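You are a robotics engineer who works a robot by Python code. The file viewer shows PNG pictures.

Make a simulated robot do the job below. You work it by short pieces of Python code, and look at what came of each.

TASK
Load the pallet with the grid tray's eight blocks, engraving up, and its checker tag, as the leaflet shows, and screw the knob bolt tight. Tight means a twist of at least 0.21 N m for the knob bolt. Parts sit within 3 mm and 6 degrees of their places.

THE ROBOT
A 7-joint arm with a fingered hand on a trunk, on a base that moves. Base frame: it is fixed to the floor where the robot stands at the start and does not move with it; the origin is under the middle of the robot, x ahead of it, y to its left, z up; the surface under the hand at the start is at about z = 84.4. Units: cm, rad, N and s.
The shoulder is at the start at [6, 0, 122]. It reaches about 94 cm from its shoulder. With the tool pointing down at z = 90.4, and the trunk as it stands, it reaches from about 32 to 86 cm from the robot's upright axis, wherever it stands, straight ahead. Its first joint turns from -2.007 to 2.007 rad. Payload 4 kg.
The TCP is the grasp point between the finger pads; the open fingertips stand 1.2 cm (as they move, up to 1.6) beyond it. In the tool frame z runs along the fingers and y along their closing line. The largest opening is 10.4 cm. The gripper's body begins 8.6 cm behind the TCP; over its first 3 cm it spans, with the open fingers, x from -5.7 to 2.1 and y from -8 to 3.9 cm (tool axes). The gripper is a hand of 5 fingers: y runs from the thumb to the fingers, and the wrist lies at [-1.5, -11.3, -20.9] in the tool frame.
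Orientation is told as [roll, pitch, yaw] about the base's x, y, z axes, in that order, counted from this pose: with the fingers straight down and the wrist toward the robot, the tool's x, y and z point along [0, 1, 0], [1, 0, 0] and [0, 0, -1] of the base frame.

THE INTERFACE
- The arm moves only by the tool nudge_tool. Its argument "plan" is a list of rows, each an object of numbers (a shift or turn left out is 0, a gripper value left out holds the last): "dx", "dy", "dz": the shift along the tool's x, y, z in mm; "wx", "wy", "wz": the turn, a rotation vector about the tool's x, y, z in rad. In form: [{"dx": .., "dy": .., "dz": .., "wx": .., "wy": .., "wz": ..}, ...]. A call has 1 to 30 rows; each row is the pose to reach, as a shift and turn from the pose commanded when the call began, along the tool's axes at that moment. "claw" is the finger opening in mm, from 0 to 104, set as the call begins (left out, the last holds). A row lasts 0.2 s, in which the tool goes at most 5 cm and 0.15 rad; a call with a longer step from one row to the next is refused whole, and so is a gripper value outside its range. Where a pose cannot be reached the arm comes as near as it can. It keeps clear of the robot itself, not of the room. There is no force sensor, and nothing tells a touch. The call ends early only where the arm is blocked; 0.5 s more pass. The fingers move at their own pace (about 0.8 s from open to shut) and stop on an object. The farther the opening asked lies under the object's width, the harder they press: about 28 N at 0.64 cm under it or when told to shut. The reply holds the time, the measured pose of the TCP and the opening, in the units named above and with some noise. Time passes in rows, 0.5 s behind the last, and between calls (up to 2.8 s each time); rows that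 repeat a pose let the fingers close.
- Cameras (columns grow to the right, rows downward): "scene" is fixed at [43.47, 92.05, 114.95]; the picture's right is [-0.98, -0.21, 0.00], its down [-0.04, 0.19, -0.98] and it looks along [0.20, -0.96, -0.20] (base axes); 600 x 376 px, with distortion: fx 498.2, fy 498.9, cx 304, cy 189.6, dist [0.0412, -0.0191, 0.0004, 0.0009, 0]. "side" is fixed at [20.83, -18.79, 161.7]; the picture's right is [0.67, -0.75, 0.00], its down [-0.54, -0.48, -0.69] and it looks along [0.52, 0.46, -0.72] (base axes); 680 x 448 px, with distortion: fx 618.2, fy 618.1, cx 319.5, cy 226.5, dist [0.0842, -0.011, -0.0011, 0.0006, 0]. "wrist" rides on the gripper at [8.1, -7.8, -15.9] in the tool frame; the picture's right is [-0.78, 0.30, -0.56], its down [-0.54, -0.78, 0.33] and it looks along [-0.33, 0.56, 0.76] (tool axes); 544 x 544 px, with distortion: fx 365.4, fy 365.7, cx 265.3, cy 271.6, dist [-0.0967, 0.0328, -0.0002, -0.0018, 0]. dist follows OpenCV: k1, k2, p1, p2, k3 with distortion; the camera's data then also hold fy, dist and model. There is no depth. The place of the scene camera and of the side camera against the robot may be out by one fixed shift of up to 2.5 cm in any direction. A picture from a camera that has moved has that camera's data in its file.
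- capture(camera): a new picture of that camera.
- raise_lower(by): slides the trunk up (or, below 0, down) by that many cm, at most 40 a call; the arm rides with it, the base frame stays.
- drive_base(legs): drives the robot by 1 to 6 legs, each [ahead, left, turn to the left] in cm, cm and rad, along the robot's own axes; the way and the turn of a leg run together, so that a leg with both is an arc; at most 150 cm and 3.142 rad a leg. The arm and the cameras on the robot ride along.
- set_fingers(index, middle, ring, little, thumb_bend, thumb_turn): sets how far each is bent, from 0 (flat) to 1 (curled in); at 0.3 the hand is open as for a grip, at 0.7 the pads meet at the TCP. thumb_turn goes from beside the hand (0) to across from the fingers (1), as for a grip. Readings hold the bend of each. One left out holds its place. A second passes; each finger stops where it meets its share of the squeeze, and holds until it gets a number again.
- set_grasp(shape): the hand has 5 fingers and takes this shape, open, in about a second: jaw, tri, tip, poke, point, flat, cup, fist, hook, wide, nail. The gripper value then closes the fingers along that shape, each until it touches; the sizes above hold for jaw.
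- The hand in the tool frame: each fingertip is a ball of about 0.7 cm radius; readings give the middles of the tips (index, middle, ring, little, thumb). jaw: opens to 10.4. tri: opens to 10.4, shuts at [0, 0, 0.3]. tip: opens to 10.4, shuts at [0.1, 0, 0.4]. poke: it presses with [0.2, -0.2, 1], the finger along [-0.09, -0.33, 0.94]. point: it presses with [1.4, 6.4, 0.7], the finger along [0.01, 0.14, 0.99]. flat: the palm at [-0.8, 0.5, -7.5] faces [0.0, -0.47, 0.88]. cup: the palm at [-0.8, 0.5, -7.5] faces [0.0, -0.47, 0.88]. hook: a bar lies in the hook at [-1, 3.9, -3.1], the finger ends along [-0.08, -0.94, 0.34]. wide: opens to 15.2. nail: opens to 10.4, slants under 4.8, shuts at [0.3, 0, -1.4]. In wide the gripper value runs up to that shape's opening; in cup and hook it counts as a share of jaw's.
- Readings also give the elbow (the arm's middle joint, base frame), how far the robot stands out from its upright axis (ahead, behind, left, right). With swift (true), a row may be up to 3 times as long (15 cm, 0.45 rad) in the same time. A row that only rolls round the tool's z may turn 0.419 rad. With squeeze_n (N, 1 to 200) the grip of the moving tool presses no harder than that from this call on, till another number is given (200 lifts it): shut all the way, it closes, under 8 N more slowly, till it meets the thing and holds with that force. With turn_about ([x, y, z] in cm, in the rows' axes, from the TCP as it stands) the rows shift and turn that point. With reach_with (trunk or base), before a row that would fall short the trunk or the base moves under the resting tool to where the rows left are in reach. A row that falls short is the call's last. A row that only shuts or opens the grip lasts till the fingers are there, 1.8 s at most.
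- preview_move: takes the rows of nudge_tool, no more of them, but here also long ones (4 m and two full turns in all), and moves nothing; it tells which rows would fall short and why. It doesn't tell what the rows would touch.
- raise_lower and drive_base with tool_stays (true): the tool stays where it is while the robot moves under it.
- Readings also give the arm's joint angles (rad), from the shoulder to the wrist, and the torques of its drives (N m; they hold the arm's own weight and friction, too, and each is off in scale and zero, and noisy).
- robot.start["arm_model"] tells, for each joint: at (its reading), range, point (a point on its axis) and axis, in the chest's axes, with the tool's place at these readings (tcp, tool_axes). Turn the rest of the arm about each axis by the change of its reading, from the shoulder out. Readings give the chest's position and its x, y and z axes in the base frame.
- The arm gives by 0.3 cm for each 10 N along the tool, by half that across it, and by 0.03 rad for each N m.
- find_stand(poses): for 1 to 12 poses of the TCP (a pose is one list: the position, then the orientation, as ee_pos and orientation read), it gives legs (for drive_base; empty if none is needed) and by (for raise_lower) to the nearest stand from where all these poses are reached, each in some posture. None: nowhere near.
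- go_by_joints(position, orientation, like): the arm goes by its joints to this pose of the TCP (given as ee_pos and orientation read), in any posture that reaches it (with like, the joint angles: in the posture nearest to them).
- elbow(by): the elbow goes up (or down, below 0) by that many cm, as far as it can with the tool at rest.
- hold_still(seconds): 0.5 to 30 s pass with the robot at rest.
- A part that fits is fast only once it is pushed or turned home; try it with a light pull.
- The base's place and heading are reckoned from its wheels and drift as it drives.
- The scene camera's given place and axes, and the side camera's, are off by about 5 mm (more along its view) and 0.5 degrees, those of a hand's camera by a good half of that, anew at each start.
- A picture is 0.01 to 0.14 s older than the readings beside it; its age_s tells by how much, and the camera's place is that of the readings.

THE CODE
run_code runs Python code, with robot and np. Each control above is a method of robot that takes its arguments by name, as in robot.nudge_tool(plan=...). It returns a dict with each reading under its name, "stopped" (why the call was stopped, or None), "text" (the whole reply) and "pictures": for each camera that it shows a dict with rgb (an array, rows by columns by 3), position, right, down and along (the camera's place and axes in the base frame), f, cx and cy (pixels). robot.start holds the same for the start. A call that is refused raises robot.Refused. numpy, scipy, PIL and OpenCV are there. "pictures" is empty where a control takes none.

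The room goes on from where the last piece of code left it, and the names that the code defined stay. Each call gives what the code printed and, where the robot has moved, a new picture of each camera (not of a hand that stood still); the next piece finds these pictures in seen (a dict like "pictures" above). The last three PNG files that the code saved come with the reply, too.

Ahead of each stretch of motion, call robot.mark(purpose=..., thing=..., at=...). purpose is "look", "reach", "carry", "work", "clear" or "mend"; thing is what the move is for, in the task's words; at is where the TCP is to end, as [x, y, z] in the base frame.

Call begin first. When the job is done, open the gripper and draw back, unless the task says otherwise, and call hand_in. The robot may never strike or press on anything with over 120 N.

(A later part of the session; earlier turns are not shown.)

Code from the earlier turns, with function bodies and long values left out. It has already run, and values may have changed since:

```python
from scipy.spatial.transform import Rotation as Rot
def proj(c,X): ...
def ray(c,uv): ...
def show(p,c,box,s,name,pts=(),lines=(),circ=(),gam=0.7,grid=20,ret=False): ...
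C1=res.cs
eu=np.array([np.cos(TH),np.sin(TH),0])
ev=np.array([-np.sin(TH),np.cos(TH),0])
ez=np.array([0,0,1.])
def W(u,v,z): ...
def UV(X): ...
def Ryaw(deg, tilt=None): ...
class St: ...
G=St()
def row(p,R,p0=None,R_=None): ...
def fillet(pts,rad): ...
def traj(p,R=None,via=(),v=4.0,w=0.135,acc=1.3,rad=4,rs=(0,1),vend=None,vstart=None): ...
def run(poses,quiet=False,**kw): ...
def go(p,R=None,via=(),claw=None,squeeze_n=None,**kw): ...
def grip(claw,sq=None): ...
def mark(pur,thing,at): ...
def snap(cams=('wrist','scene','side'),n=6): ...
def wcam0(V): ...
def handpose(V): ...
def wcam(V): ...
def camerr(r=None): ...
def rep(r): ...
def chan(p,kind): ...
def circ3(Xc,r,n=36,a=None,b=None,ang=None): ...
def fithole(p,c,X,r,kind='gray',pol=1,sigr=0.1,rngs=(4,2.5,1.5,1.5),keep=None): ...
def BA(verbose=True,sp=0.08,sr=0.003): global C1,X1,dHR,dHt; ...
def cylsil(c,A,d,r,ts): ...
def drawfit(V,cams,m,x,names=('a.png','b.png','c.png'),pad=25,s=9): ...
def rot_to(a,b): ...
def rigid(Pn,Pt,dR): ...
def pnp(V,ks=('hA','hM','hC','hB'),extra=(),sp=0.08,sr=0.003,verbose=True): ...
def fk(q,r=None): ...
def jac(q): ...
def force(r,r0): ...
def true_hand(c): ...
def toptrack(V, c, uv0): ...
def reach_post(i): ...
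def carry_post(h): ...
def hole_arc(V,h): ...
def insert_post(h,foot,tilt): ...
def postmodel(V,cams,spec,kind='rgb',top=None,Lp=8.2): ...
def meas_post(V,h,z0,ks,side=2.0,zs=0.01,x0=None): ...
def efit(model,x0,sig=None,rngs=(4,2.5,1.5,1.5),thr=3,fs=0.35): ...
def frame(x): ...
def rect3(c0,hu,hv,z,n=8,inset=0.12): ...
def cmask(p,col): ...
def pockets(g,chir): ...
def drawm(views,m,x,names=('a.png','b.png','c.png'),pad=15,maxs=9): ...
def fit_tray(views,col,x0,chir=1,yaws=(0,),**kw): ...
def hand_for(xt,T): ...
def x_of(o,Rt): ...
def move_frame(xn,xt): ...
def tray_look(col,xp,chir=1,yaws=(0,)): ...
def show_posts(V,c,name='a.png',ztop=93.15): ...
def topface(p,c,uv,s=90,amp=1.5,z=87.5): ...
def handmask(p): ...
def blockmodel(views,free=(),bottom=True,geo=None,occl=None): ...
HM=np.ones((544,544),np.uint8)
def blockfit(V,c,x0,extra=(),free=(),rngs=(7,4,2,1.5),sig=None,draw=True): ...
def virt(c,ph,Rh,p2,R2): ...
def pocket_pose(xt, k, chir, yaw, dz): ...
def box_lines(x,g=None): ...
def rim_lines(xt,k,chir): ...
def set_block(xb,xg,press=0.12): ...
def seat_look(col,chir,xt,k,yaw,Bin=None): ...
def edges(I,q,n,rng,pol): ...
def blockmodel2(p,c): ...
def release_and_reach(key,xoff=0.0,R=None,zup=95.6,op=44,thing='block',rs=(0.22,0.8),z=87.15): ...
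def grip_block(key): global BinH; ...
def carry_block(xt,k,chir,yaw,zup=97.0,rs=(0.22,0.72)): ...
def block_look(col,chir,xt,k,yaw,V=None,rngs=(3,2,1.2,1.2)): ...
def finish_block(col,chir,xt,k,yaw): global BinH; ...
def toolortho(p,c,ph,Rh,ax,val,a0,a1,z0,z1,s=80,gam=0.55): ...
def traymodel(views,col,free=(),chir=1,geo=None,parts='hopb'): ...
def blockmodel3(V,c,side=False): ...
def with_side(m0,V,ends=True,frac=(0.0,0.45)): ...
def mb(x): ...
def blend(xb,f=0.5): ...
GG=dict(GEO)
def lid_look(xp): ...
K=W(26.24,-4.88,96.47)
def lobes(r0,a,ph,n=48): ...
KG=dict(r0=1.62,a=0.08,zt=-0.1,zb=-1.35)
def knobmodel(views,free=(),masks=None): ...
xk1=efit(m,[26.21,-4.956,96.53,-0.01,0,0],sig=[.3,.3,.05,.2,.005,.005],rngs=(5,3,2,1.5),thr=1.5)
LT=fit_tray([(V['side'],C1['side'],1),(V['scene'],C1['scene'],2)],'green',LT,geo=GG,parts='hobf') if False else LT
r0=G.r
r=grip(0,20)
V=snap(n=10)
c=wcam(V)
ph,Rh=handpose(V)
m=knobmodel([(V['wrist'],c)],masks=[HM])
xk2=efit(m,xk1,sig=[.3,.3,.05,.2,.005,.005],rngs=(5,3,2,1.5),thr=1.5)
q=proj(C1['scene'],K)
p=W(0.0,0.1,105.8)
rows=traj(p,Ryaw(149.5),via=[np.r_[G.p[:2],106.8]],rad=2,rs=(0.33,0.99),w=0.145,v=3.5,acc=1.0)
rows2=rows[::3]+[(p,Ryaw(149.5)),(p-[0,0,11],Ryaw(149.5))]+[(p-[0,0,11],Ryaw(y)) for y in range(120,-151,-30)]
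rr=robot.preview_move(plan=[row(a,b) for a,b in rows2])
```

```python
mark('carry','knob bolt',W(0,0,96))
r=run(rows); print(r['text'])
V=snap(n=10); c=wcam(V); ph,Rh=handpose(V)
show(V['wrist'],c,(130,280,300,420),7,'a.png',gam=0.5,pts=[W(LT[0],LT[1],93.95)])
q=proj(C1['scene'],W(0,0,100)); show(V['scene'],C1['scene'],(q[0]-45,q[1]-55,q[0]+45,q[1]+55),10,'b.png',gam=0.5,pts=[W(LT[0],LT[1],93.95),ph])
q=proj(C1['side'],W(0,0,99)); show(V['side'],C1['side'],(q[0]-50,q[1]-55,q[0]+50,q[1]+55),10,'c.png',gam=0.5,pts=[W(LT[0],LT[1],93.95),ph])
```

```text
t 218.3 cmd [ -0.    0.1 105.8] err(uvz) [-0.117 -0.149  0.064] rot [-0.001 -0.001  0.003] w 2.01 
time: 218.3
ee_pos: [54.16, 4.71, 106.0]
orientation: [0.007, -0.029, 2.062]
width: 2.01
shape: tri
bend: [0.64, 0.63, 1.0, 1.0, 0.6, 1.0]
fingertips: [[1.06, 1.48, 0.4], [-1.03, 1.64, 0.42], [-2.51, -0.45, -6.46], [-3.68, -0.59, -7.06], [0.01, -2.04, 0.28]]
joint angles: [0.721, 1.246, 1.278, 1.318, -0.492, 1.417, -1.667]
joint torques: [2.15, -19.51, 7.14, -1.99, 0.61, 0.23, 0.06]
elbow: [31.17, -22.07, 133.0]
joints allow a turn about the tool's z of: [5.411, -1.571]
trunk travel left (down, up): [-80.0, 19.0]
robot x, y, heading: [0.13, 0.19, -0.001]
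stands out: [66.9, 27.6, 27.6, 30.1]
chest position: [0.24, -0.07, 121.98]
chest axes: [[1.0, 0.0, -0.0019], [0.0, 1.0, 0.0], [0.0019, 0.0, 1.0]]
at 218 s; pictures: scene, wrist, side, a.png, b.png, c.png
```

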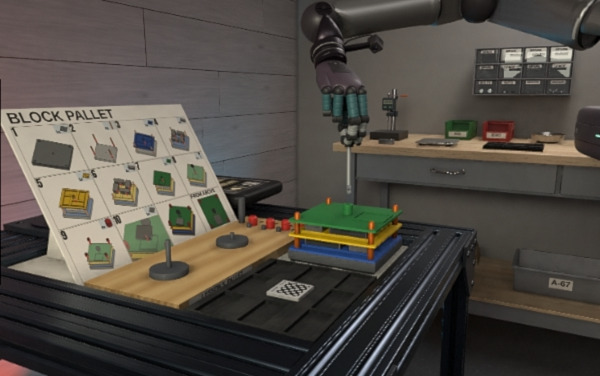

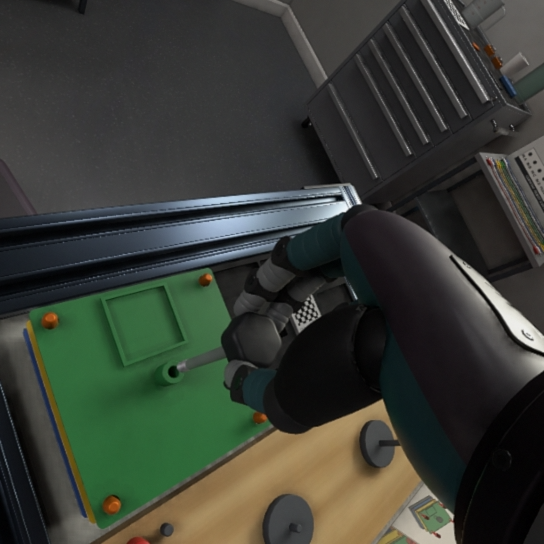

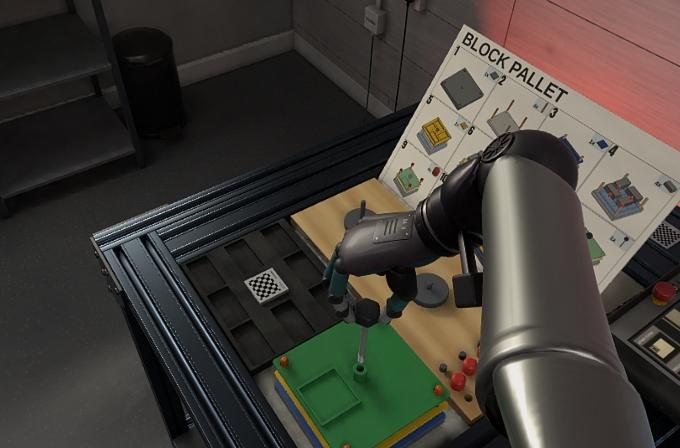

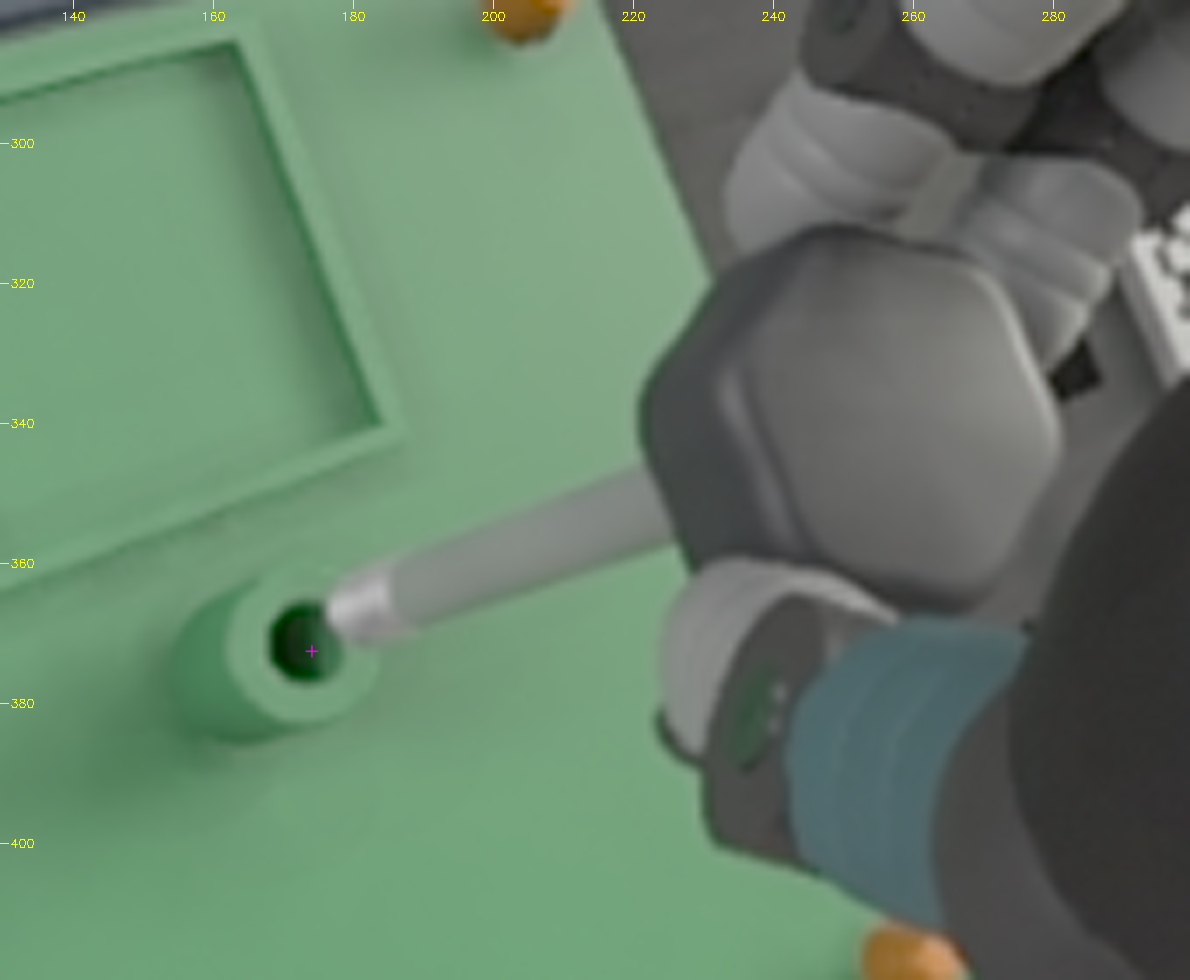

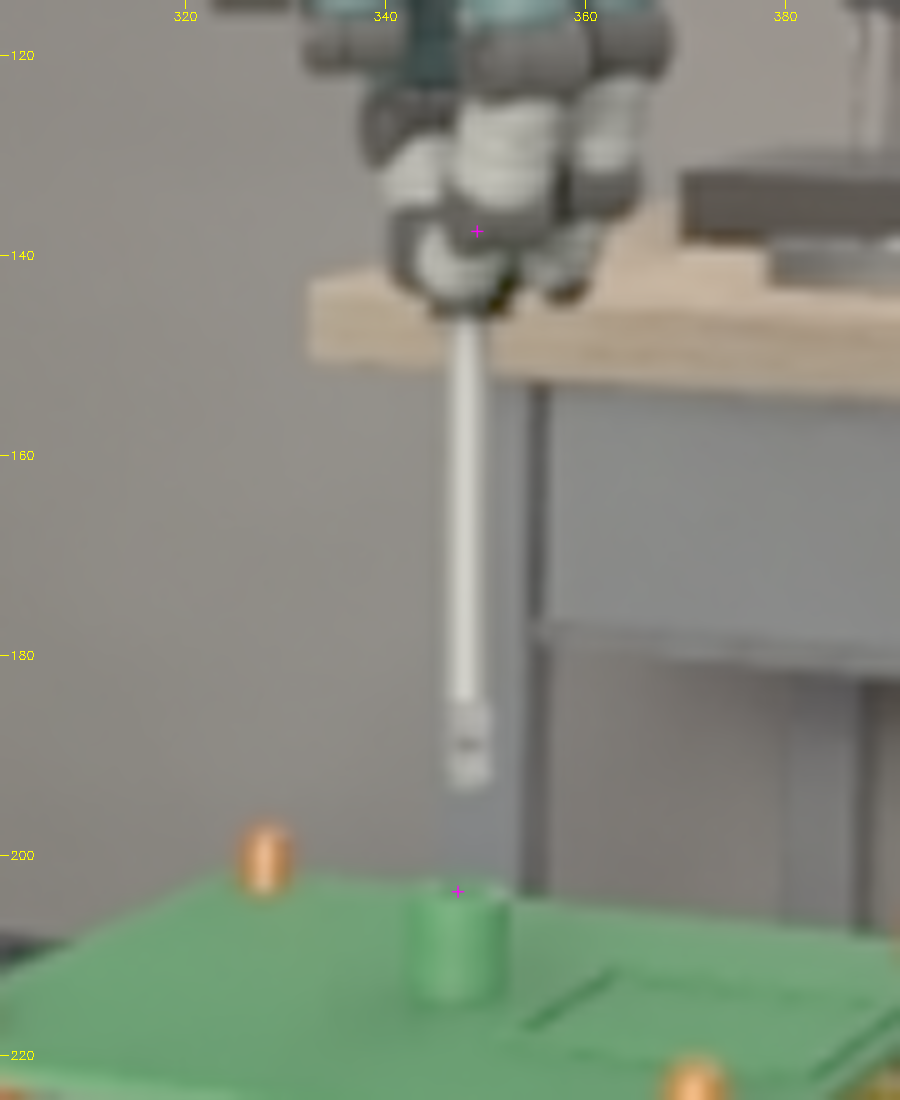

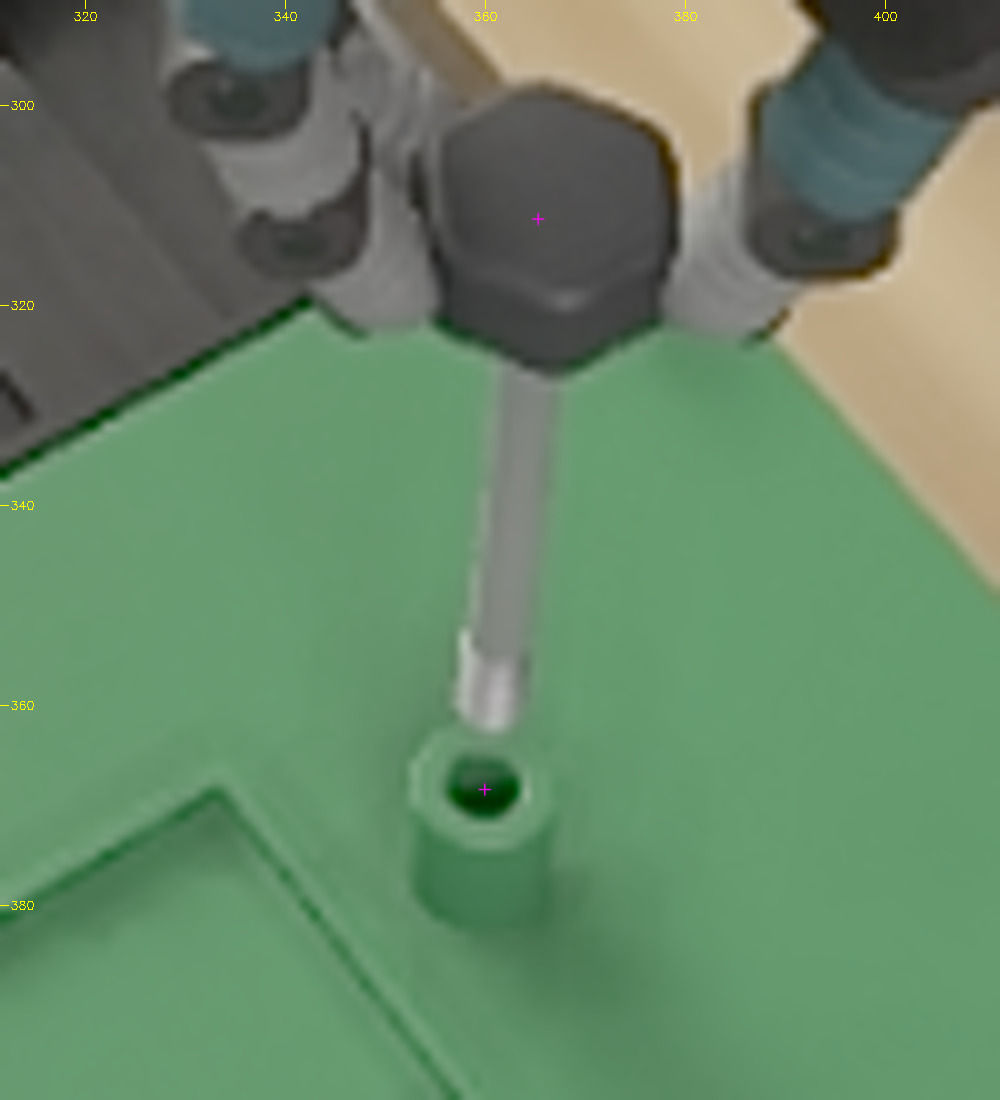

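```python
def bossmodel(views):
    def m(x):
        out=[]; A=W(x[0],x[1],x[2])
        for p,c,far in views:
            if far<2: out.append((p['f32'].mean(2),c,*circ3(A,x[3],n=24),1,None,0) if False else (p['f32'],c,*circ3(A,x[3],n=24),0,None,0))
            P,T,N=cylsil(c,A,ez,0.8,np.linspace(-1.6,-0.5,8)); out.append((p['f32'],c,P,T,N,0,None,0))
        return out
    return m
def shaftmodel(views):
    # x: tip u,v,z(fixed ref), slope u, slope v, r
    def m(x):
        out=[]; A=W(x[0],x[1],x[2]); d=ez+x[3]*eu+x[4]*ev; d/=np.linalg.norm(d)
        for p,c,ts in views:
            P,T,N=cylsil(c,A,d,x[5],ts); out.append((p['f32'],c,P,T,N,0,None,0))
        return out
    return m
xl=fit_tray([(V['side'],C1['side'],1),(V['scene'],C1['scene'],2)],'green',LT,geo=GG,parts='ofb'); 
xlw=fit_tray([(V['wrist'],c,0)],'green',LT,geo=GG,parts='ofb')
mb=bossmodel([(V['side'],C1['side'],1),(V['scene'],C1['scene'],2)])
xbo=efit(mb,[LT[0],LT[1],93.95,0.43],sig=[.3,.3,.3,.1],rngs=(2.5,1.5,1.2),thr=1.0); print('boss fixed cams',xbo,efit.info)
mb=bossmodel([(V['wrist'],c,0)])
xbw=efit(mb,xbo,sig=[.3,.3,.001,.1],rngs=(3,1.5,1.2),thr=1.0); print('boss wrist',xbw,efit.info)
cv_=dict(c); cv_['C']=c['C']+W(*xbo[:3])-W(*xbw[:3])
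q=np.array([347.8+0.0,193.3]); print('tip z scene',[UV(C1['scene']['C']+t*ray(C1['scene'],q)) for t in (91,91.5,92)] if 'ray' in globals() else '')
for nm,vs in (('fixed',[(V['side'],C1['side'],np.linspace(0.3,6.5,24)),(V['scene'],C1['scene'],np.linspace(0.3,8,24))]),('all',[(V['side'],C1['side'],np.linspace(0.3,6.5,24)),(V['scene'],C1['scene'],np.linspace(0.3,8,24)),(V['wrist'],cv_,np.linspace(0.8,6.3,24))])):
    ms=shaftmodel(vs); xsft=efit(ms,[-0.15,-0.02,95.8,0,0,0.38],sig=[.3,.3,.0001,.05,.05,.05],rngs=(2.5,1.5,1.2),thr=1.0); print(nm,xsft,efit.info)
drawm([(V['wrist'],cv_,0),(V['side'],C1['side'],1),(V['scene'],C1['scene'],2)],ms,xsft,maxs=14)
print(UV(ph))
```

```text
tray [-0.015  0.071 91.983 -0.006 -0.005  0.   ] (0.19, 151, 192)
tray [ 0.011 -0.603 93.452  0.003 -0.072  0.01 ] (0.19, 66, 120)
boss fixed cams [-0.168 -0.078 94.293  0.446] (0.06, 49, 56)
boss wrist [-0.131 -0.143 94.293  0.447] (0.21, 39, 40)
tip z scene [array([ 0.222, -0.767, 95.692]), array([ 0.399, -1.223, 95.59 ]), array([ 0.577, -1.679, 95.488])]
fixed [-0.227  0.046 95.8    0.023 -0.033  0.359] (0.1, 71, 96)
all [-0.262 -0.018 95.8    0.018 -0.019  0.375] (0.16, 118, 144)
[ -0.117  -0.049 105.864]
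at 218 s; pictures: a.png, b.png, c.png
```

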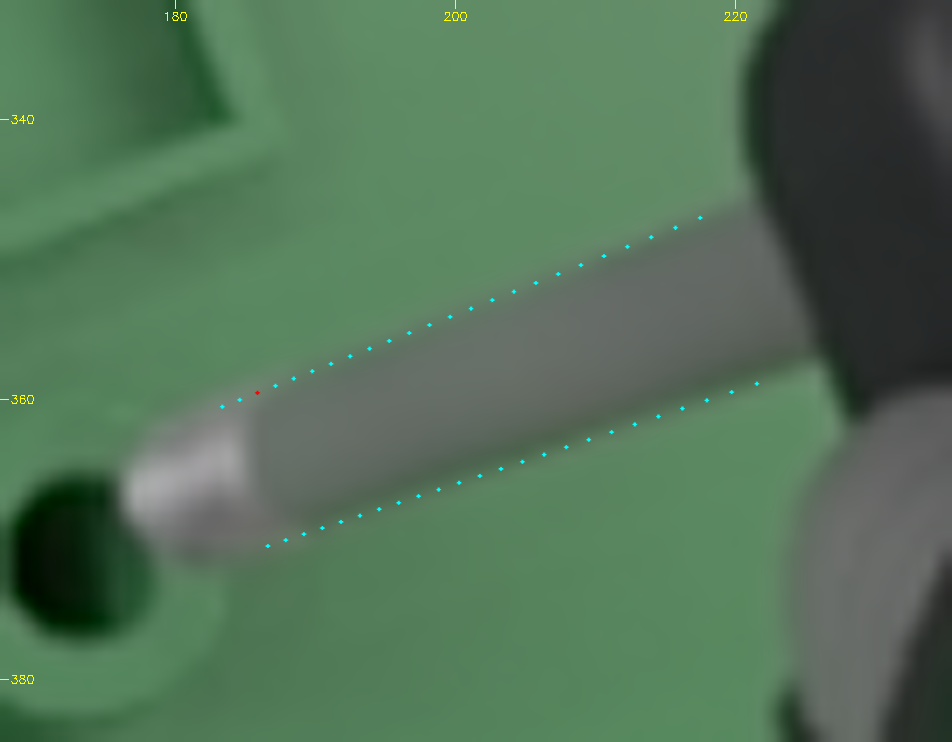

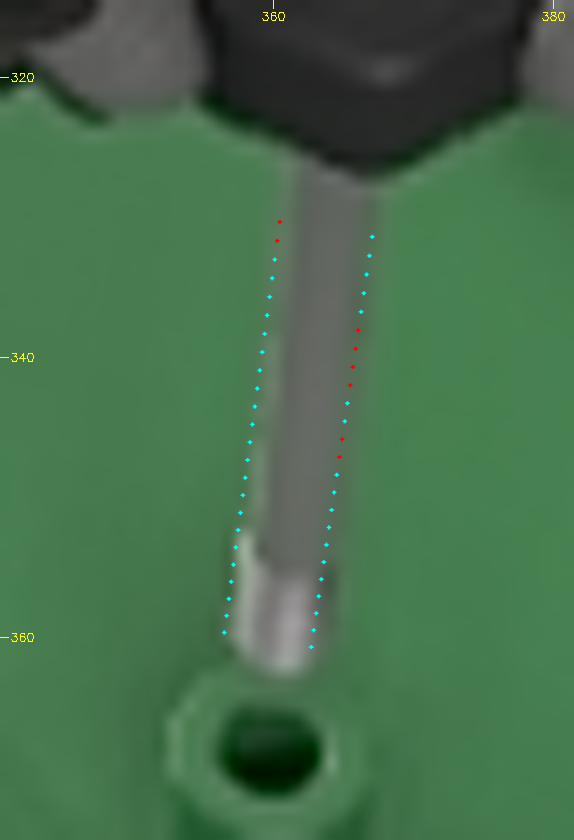

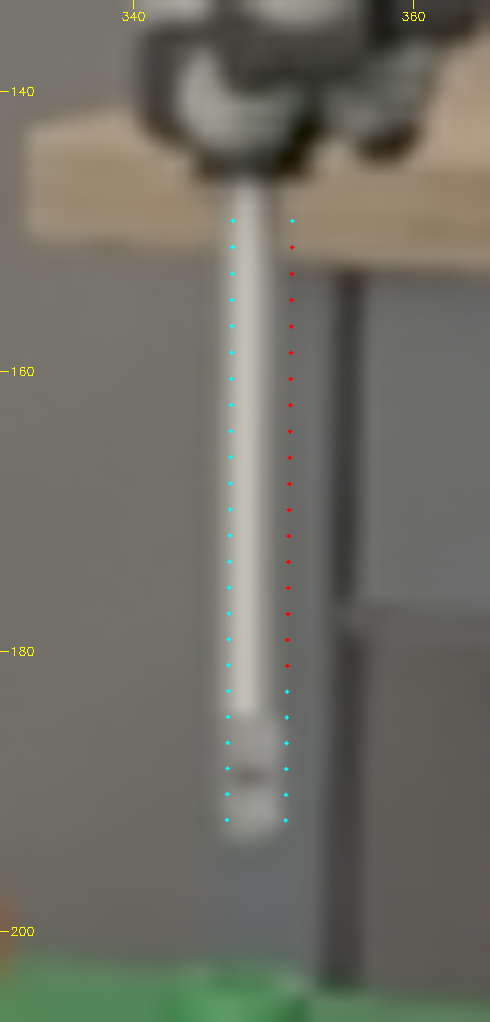

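```python
def chroma(p):
    im=p['f32']; q=dict(p); g=(im[...,1]-0.5*(im[...,0]+im[...,2])); q['f32']=np.repeat(g[...,None],3,2)*2+100; return q
def meas_bolt(V,ztip,x0=(-0.15,0,0,0),tsw=(0.8,6.3),tss=(0.3,6.5),tsc=(0.2,1.3),name=True):
    c=wcam(V); ph,Rh=handpose(V)
    mb=bossmodel([(V['side'],C1['side'],1),(V['scene'],C1['scene'],2)])
    xbo=efit(mb,[LT[0],LT[1],93.95,0.44],sig=[.3,.3,.001,.1],rngs=(2.5,1.5,1.2),thr=1.0); print('boss fixed cams',xbo,efit.info)
    mb=bossmodel([(V['wrist'],c,0)])
    xbw=efit(mb,xbo,sig=[.3,.3,.001,.1],rngs=(3,1.5,1.2),thr=1.0); print('boss wrist',xbw,efit.info)
    cv_=dict(c); sh=W(*xbo[:3])-W(*xbw[:3]); cv_['C']=c['C']+sh
    vs=[(chroma(V['side']),C1['side'],np.linspace(*tss,24)),(V['scene'],C1['scene'],np.linspace(*tsc,8)),(chroma(V['wrist']),cv_,np.linspace(*tsw,24))]
    for nm,v in (('side+wrist',[vs[0],vs[2]]),('all',vs)):
        ms=shaftmodel(v); x=efit(ms,[x0[0],x0[1],ztip,x0[2],x0[3],0.38],sig=[.3,.3,.0001,.05,.05,.05],rngs=(2.5,1.5,1.2),thr=1.0); print(nm,x,efit.info,'at knob',x[:2]+x[3:5]*(ph[2]-ztip))
    drawm([(V['wrist'],cv_,0),(V['side'],C1['side'],1),(V['scene'],C1['scene'],2)],ms,x,maxs=14)
    print('knob by hand',UV(ph+sh+Rh@np.array([-0.02,-0.09,0])))
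    return xbo,x
xbo,xsft=meas_bolt(V,95.85)
m=knobmodel([(V['side'],C1['side'])]); xk=efit(m,[-0.05,-0.1,106.25,np.radians(120),0,0],sig=[.3,.3,.02,.2,.005,.005],rngs=(3,2,1.5),thr=1.5); print('knob side',xk,efit.info)
```

```text
boss fixed cams [-0.045  0.07  93.95   0.446] (0.22, 51, 56)
boss wrist [-0.129 -0.003 93.95   0.453] (0.18, 39, 40)
side+wrist [-0.175 -0.118 95.85   0.022  0.01   0.372] (0.09, 94, 96) at knob [ 0.048 -0.016]
all [-0.171 -0.111 95.85   0.022  0.009  0.372] (0.09, 110, 112) at knob [ 0.044 -0.023]
knob by hand [  0.042  -0.029 105.861]
knob side [  0.029  -0.009 106.248   2.082   0.001   0.001] (0.12, 36, 38)
at 218 s; pictures: a.png, b.png, c.png
```

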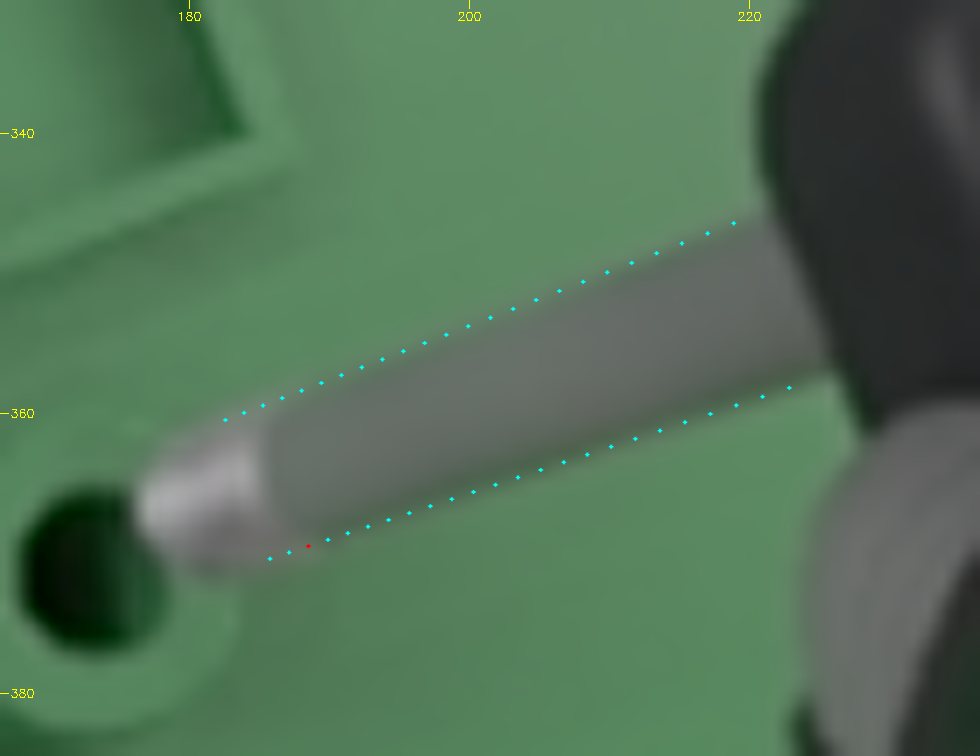

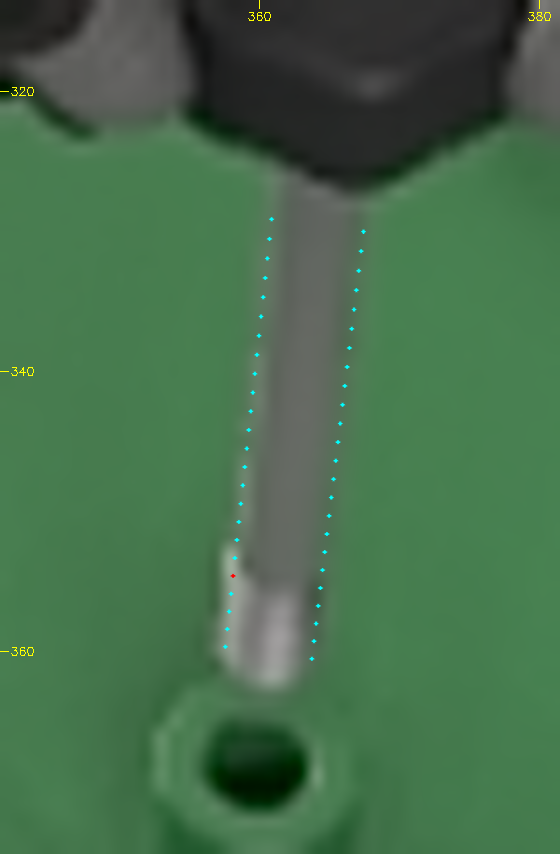

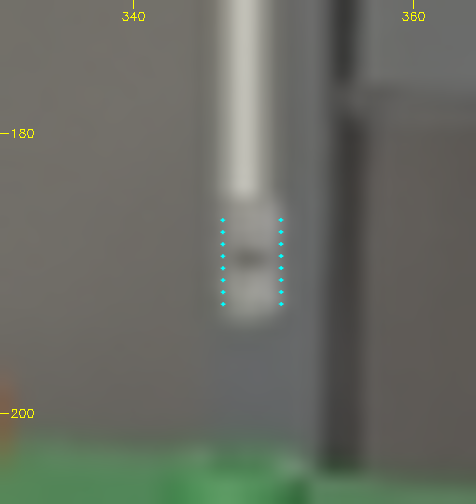

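```python
def bolt_to(x,tip):
    d=ez+x[3]*eu+x[4]*ev; d/=np.linalg.norm(d)
    ax=np.cross(d,ez); dR=Rot.from_rotvec(ax).as_matrix()
    return rigid(W(*x[:3]),W(*tip),dR)
p,R=bolt_to(xsft,(-0.04,0.06,94.35)); r=go(p,R,acc=0.6)
V=snap(n=10)
c=wcam(V)
show(V['wrist'],c,(150,335,230,400),14,'d.png',gam=0.5)
xbo2,xs2=meas_bolt(V,94.37,x0=(-0.04,0.06,0,0),tsw=(1.8,6.3),tss=(1.4,6.5))
```

```text
t 219.2 cmd [ -0.083   0.184 104.303] err(uvz) [-0.029 -0.177  0.018] rot [0.001 0.005 0.002] w 2.01 
boss fixed cams [-0.059  0.042 93.95   0.422] (0.28, 45, 56)
boss wrist [-0.046  0.215 93.95   0.361] (0.21, 35, 40)
side+wrist [-0.091  0.104 94.37   0.006 -0.009  0.376] (0.05, 96, 96) at knob [-0.035  0.018]
all [-0.109  0.056 94.37   0.01   0.001  0.376] (0.07, 108, 112) at knob [-0.014  0.069]
knob by hand [ -0.05   -0.219 104.319]
at 219 s; pictures: scene, wrist, side, a.png, b.png, c.png
```

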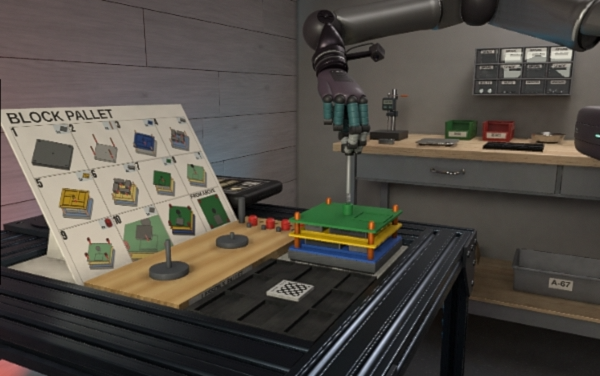

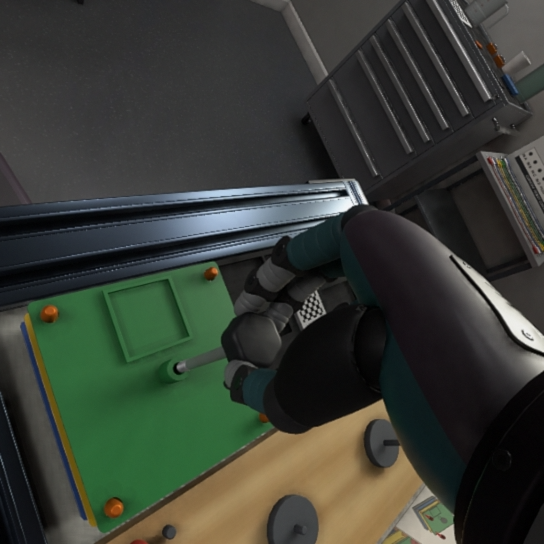

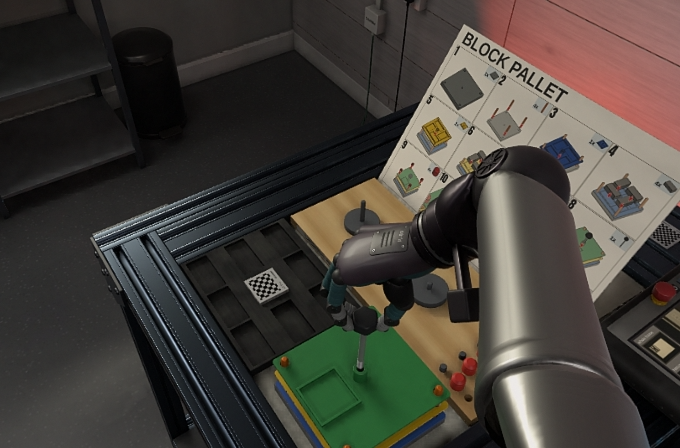

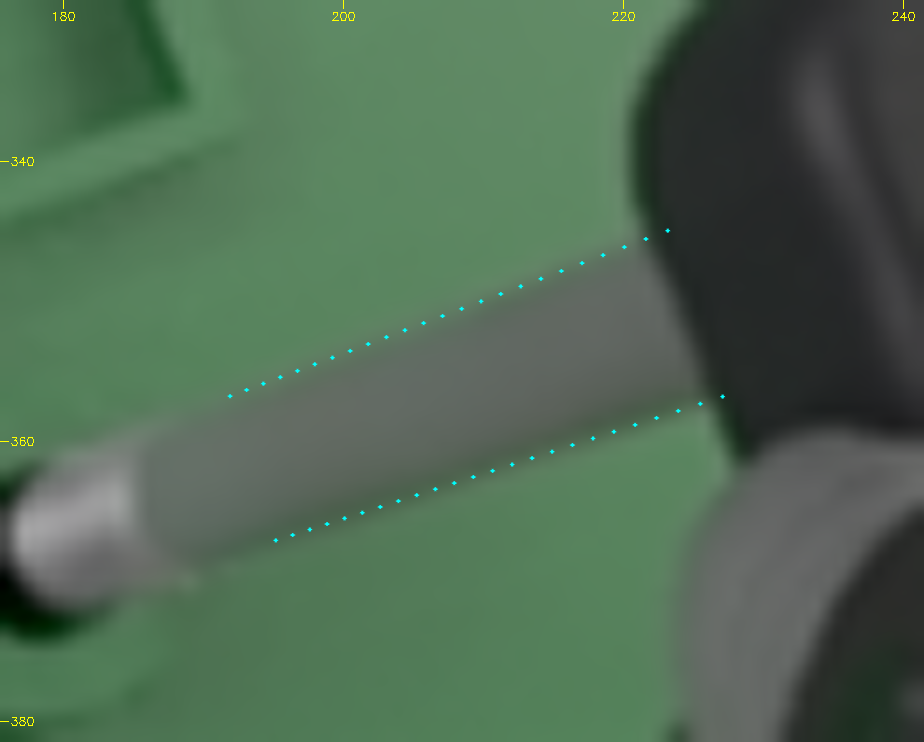

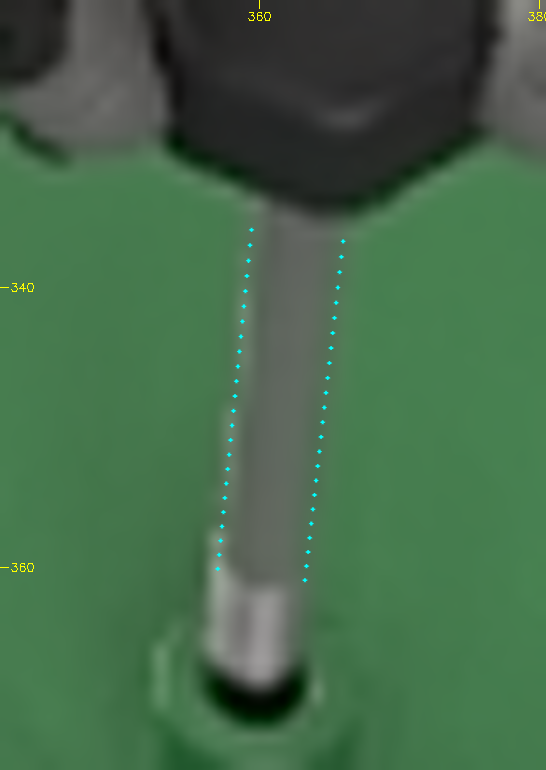

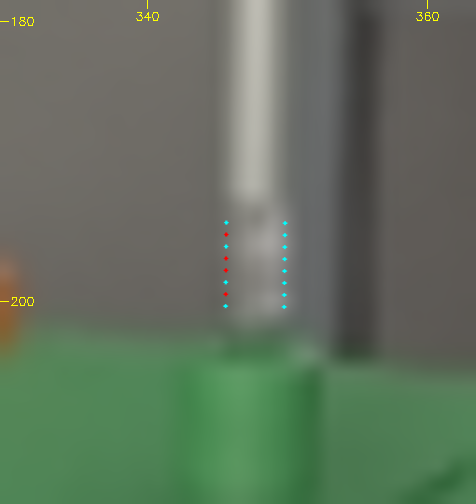

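```python
r0=G.r; p0=G.p.copy()+0.04*eu; R0=G.R.copy()
def feed(ds,sh=np.zeros(3)):
    r=run([(p0+sh+[0,0,-d],R0) for d in ds]); F=force(r,r0)[0]; print('tip z',round(94.37-ds[-1],2),'F',F,r['fingertips'][0],r['fingertips'][1],r['fingertips'][4]); return F
F=feed([0.2,0.5,0.85])
if F[2]>-4:
    F=feed([1.4,2.1,2.6,2.9,3.2],0.03*eu-0.05*ev)
V=snap(n=6); c=wcam(V)
q=proj(C1['scene'],W(0,0,98)); show(V['scene'],C1['scene'],(q[0]-45,q[1]-45,q[0]+45,q[1]+45),10,'b.png',gam=0.5)
```

```text
t 220.4 cmd [ -0.043   0.184 103.453] err(uvz) [-0.041 -0.286 -0.111] rot [0.001 0.004 0.002] w 2.01 
tip z 93.52 F [0.545 0.265 0.158] [1.06, 1.48, 0.4] [-1.03, 1.64, 0.42] [0.01, -2.04, 0.28]
t 221.9 cmd [ -0.013   0.134 101.103] err(uvz) [-0.099 -0.266  0.14 ] rot [-0.001  0.005  0.002] w 1.99 
tip z 91.17 F [ 0.266  0.609 -0.348] [1.06, 1.48, 0.4] [-1.03, 1.64, 0.42] [0.14, -1.99, 0.24]
at 222 s; pictures: scene, wrist, side, b.png
```

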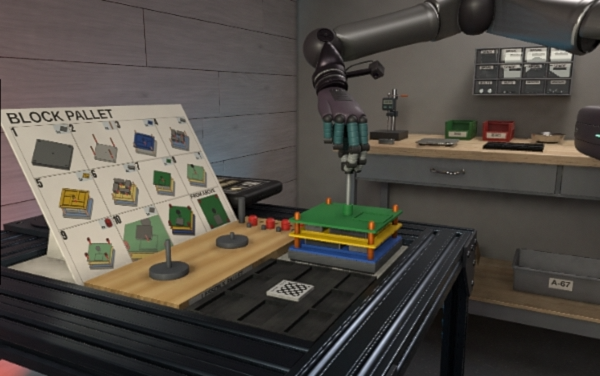

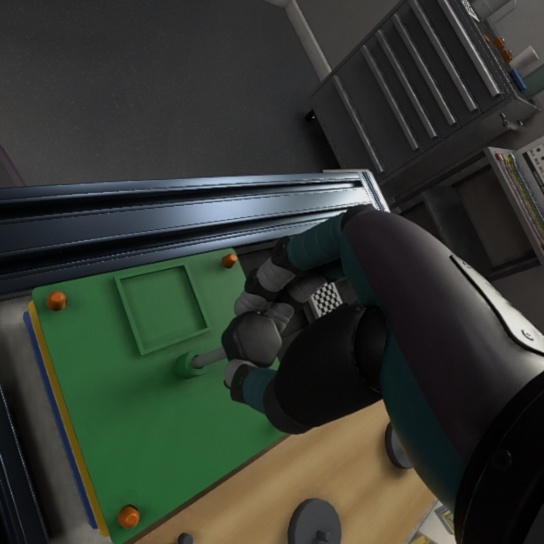

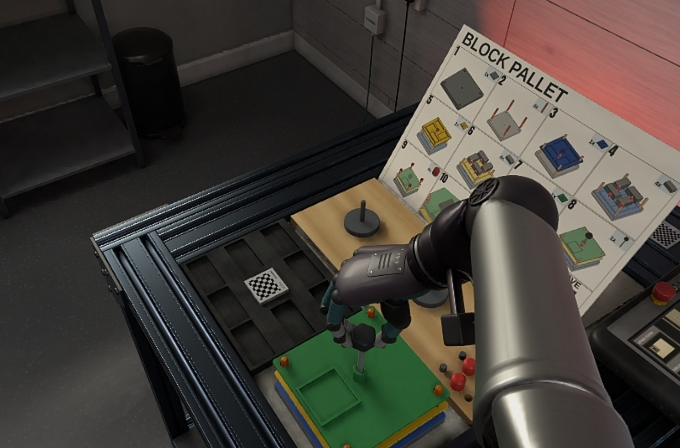

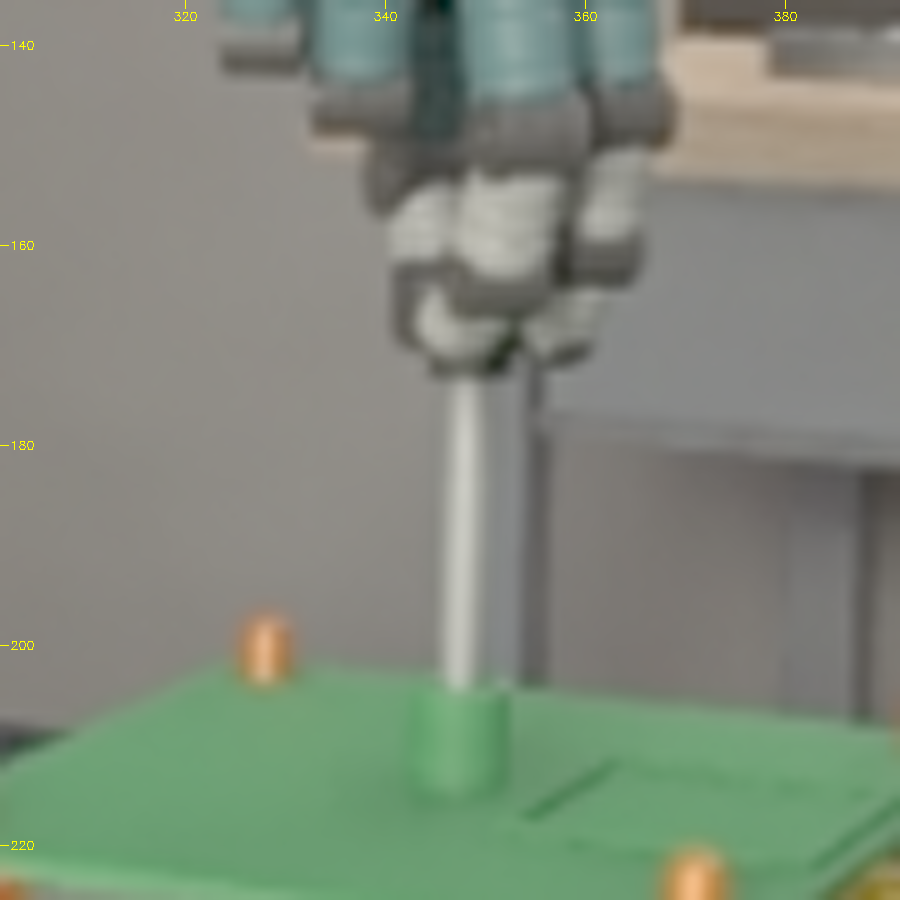

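```python
sh=0.06*eu-0.05*ev
F=feed([3.8,4.6,5.15,5.5,5.8],sh)
if F[2]>-4:
    F=feed([6.4,7.1,7.6,7.85,8.05],sh)
V=snap(n=10); c=wcam(V); ph,Rh=handpose(V)
m=knobmodel([(V['side'],C1['side'])]); xk=efit(m,[0,0,UV(ph)[2]+0.38,np.radians(120),0,0],sig=[.3,.3,.02,.2,.005,.005],rngs=(3,2,1.5),thr=1.5); print('knob side',xk,efit.info)
drawm([(V['side'],C1['side'],1)],m,xk,pad=30)
q=proj(C1['scene'],W(0,0,96)); show(V['scene'],C1['scene'],(q[0]-30,q[1]-25,q[0]+30,q[1]+30),16,'b.png',gam=0.5,pts=[W(0,0,z) for z in (93.95,95,96,97)])
```

```text
t 223.3 cmd [ 0.017  0.134 98.503] err(uvz) [-0.12  -0.182  0.122] rot [-0.001  0.005  0.002] w 1.99 
tip z 88.57 F [-0.099  0.987  0.125] [1.06, 1.48, 0.4] [-1.03, 1.64, 0.42] [0.14, -1.99, 0.24]
t 224.6 cmd [ 0.017  0.134 96.253] err(uvz) [-0.069 -0.223 -0.007] rot [-0.001  0.006  0.003] w 1.99 
tip z 86.32 F [-0.224  0.157  0.336] [1.04, 1.59, 0.49] [-1.03, 1.64, 0.42] [0.14, -1.99, 0.24]
knob side [ 0.072  0.032 96.624  2.082  0.     0.001] (0.17, 36, 38)
at 225 s; pictures: scene, wrist, side, a.png, b.png
```

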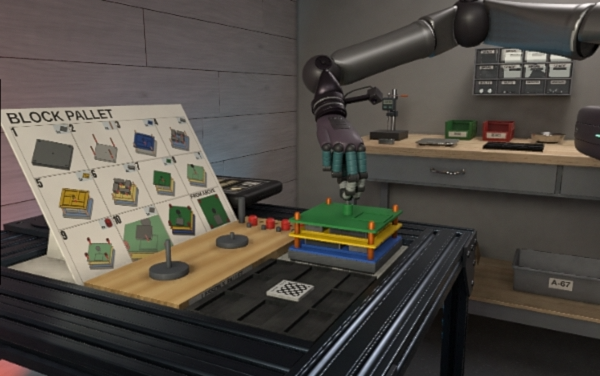

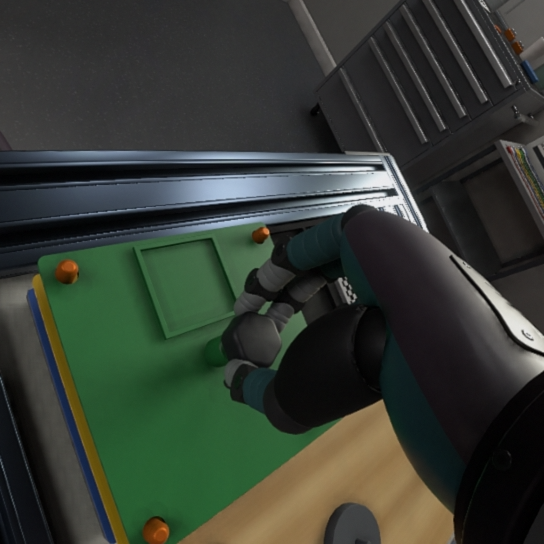

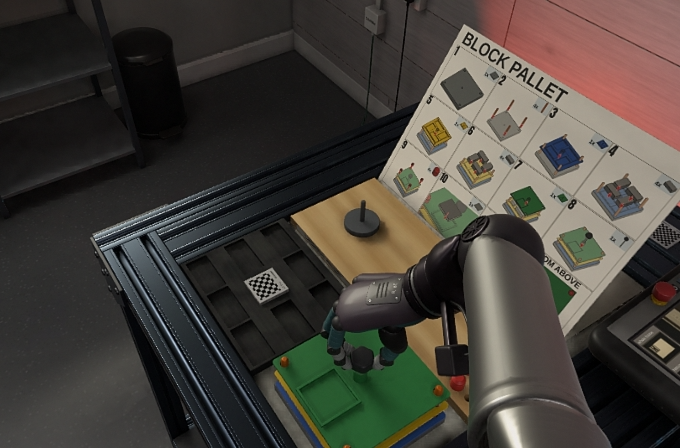

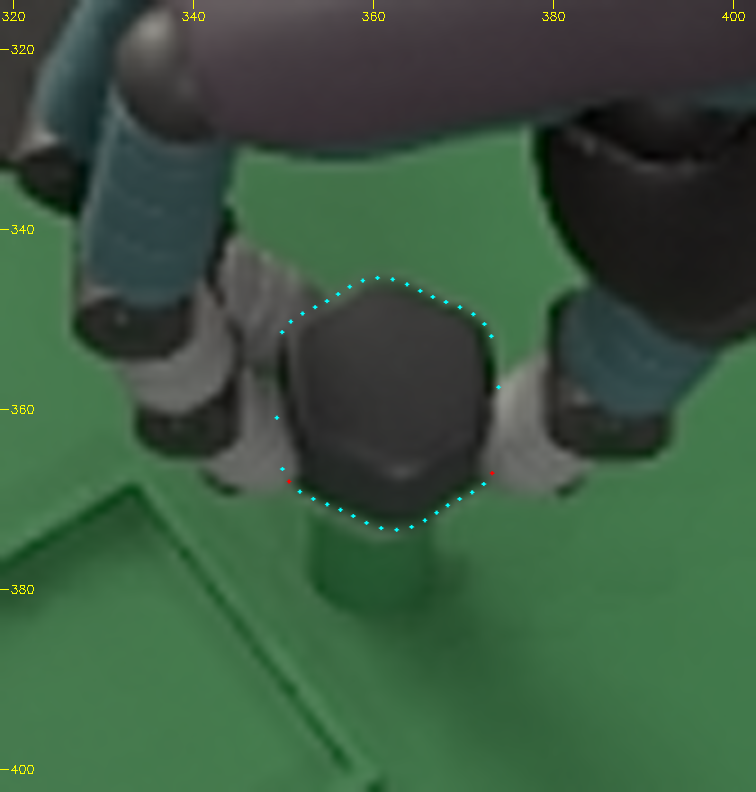

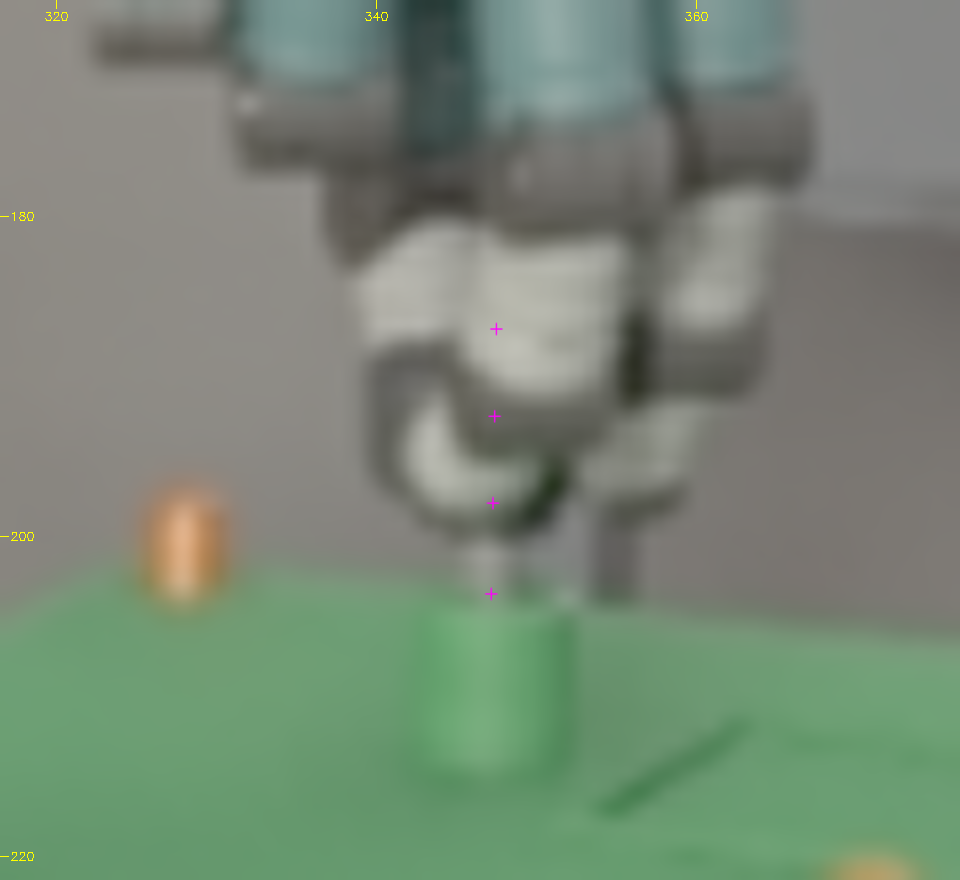

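```python
rfree=G.r
for d in (8.27,8.47,8.67):
    F=feed([d],sh)
    if F[2]<-2.5: break
V=snap(n=10); c=wcam(V); ph,Rh=handpose(V)
m=knobmodel([(V['side'],C1['side'])]); xk=efit(m,[0.07,0.03,96.4,np.radians(120),0,0],sig=[.02,.02,.3,.2,.005,.005],rngs=(3,2,1.5),thr=1.5); print('knob side',xk,efit.info)
m=knobmodel([(V['wrist'],c)],masks=[HM])
xk2=efit(m,np.r_[UV(ph+Rh@np.array([-0.02,-0.09,-0.385])),xk[3],0,0],sig=[.3,.3,.02,.2,.005,.005],rngs=(4,3,2,1.5),thr=1.5); print('knob in tool',Rh.T@(W(*xk2[:3])-ph),xk2,efit.info)
q=proj(C1['scene'],W(0,0,96)); show(V['scene'],C1['scene'],(q[0]-30,q[1]-25,q[0]+30,q[1]+30),16,'b.png',gam=0.5,pts=[W(0,0,z) for z in (93.95,95,96,97)])
```

```text
t 225.4 cmd [ 0.017  0.134 96.033] err(uvz) [-0.221 -0.262  0.018] rot [0.001 0.002 0.003] w 1.99 
tip z 86.1 F [-0.419  0.06   2.405] [1.04, 1.59, 0.49] [-0.9, 1.56, 0.31] [0.14, -1.99, 0.24]
t 225.8 cmd [ 0.017  0.134 95.833] err(uvz) [-0.21  -0.253  0.197] rot [0.001 0.    0.003] w 1.99 
tip z 85.9 F [ 2.055  1.997 -2.15 ] [1.04, 1.59, 0.49] [-0.9, 1.56, 0.31] [0.14, -1.99, 0.24]
t 226.2 cmd [ 0.017  0.134 95.633] err(uvz) [-0.073 -0.206  0.484] rot [ 0.001 -0.003  0.002] w 2.02 
tip z 85.7 F [ 2.628  1.317 -5.828] [1.04, 1.59, 0.49] [-0.9, 1.56, 0.31] [0.03, -1.91, 0.26]
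knob side [ 0.062  0.041 96.211  2.073  0.     0.   ] (0.16, 35, 38)
knob in tool [ 0.001 -0.051 -0.376] [-0.021 -0.119 96.491  2.075  0.    -0.001] (0.14, 34, 46)
at 226 s; pictures: scene, wrist, side, b.png
```

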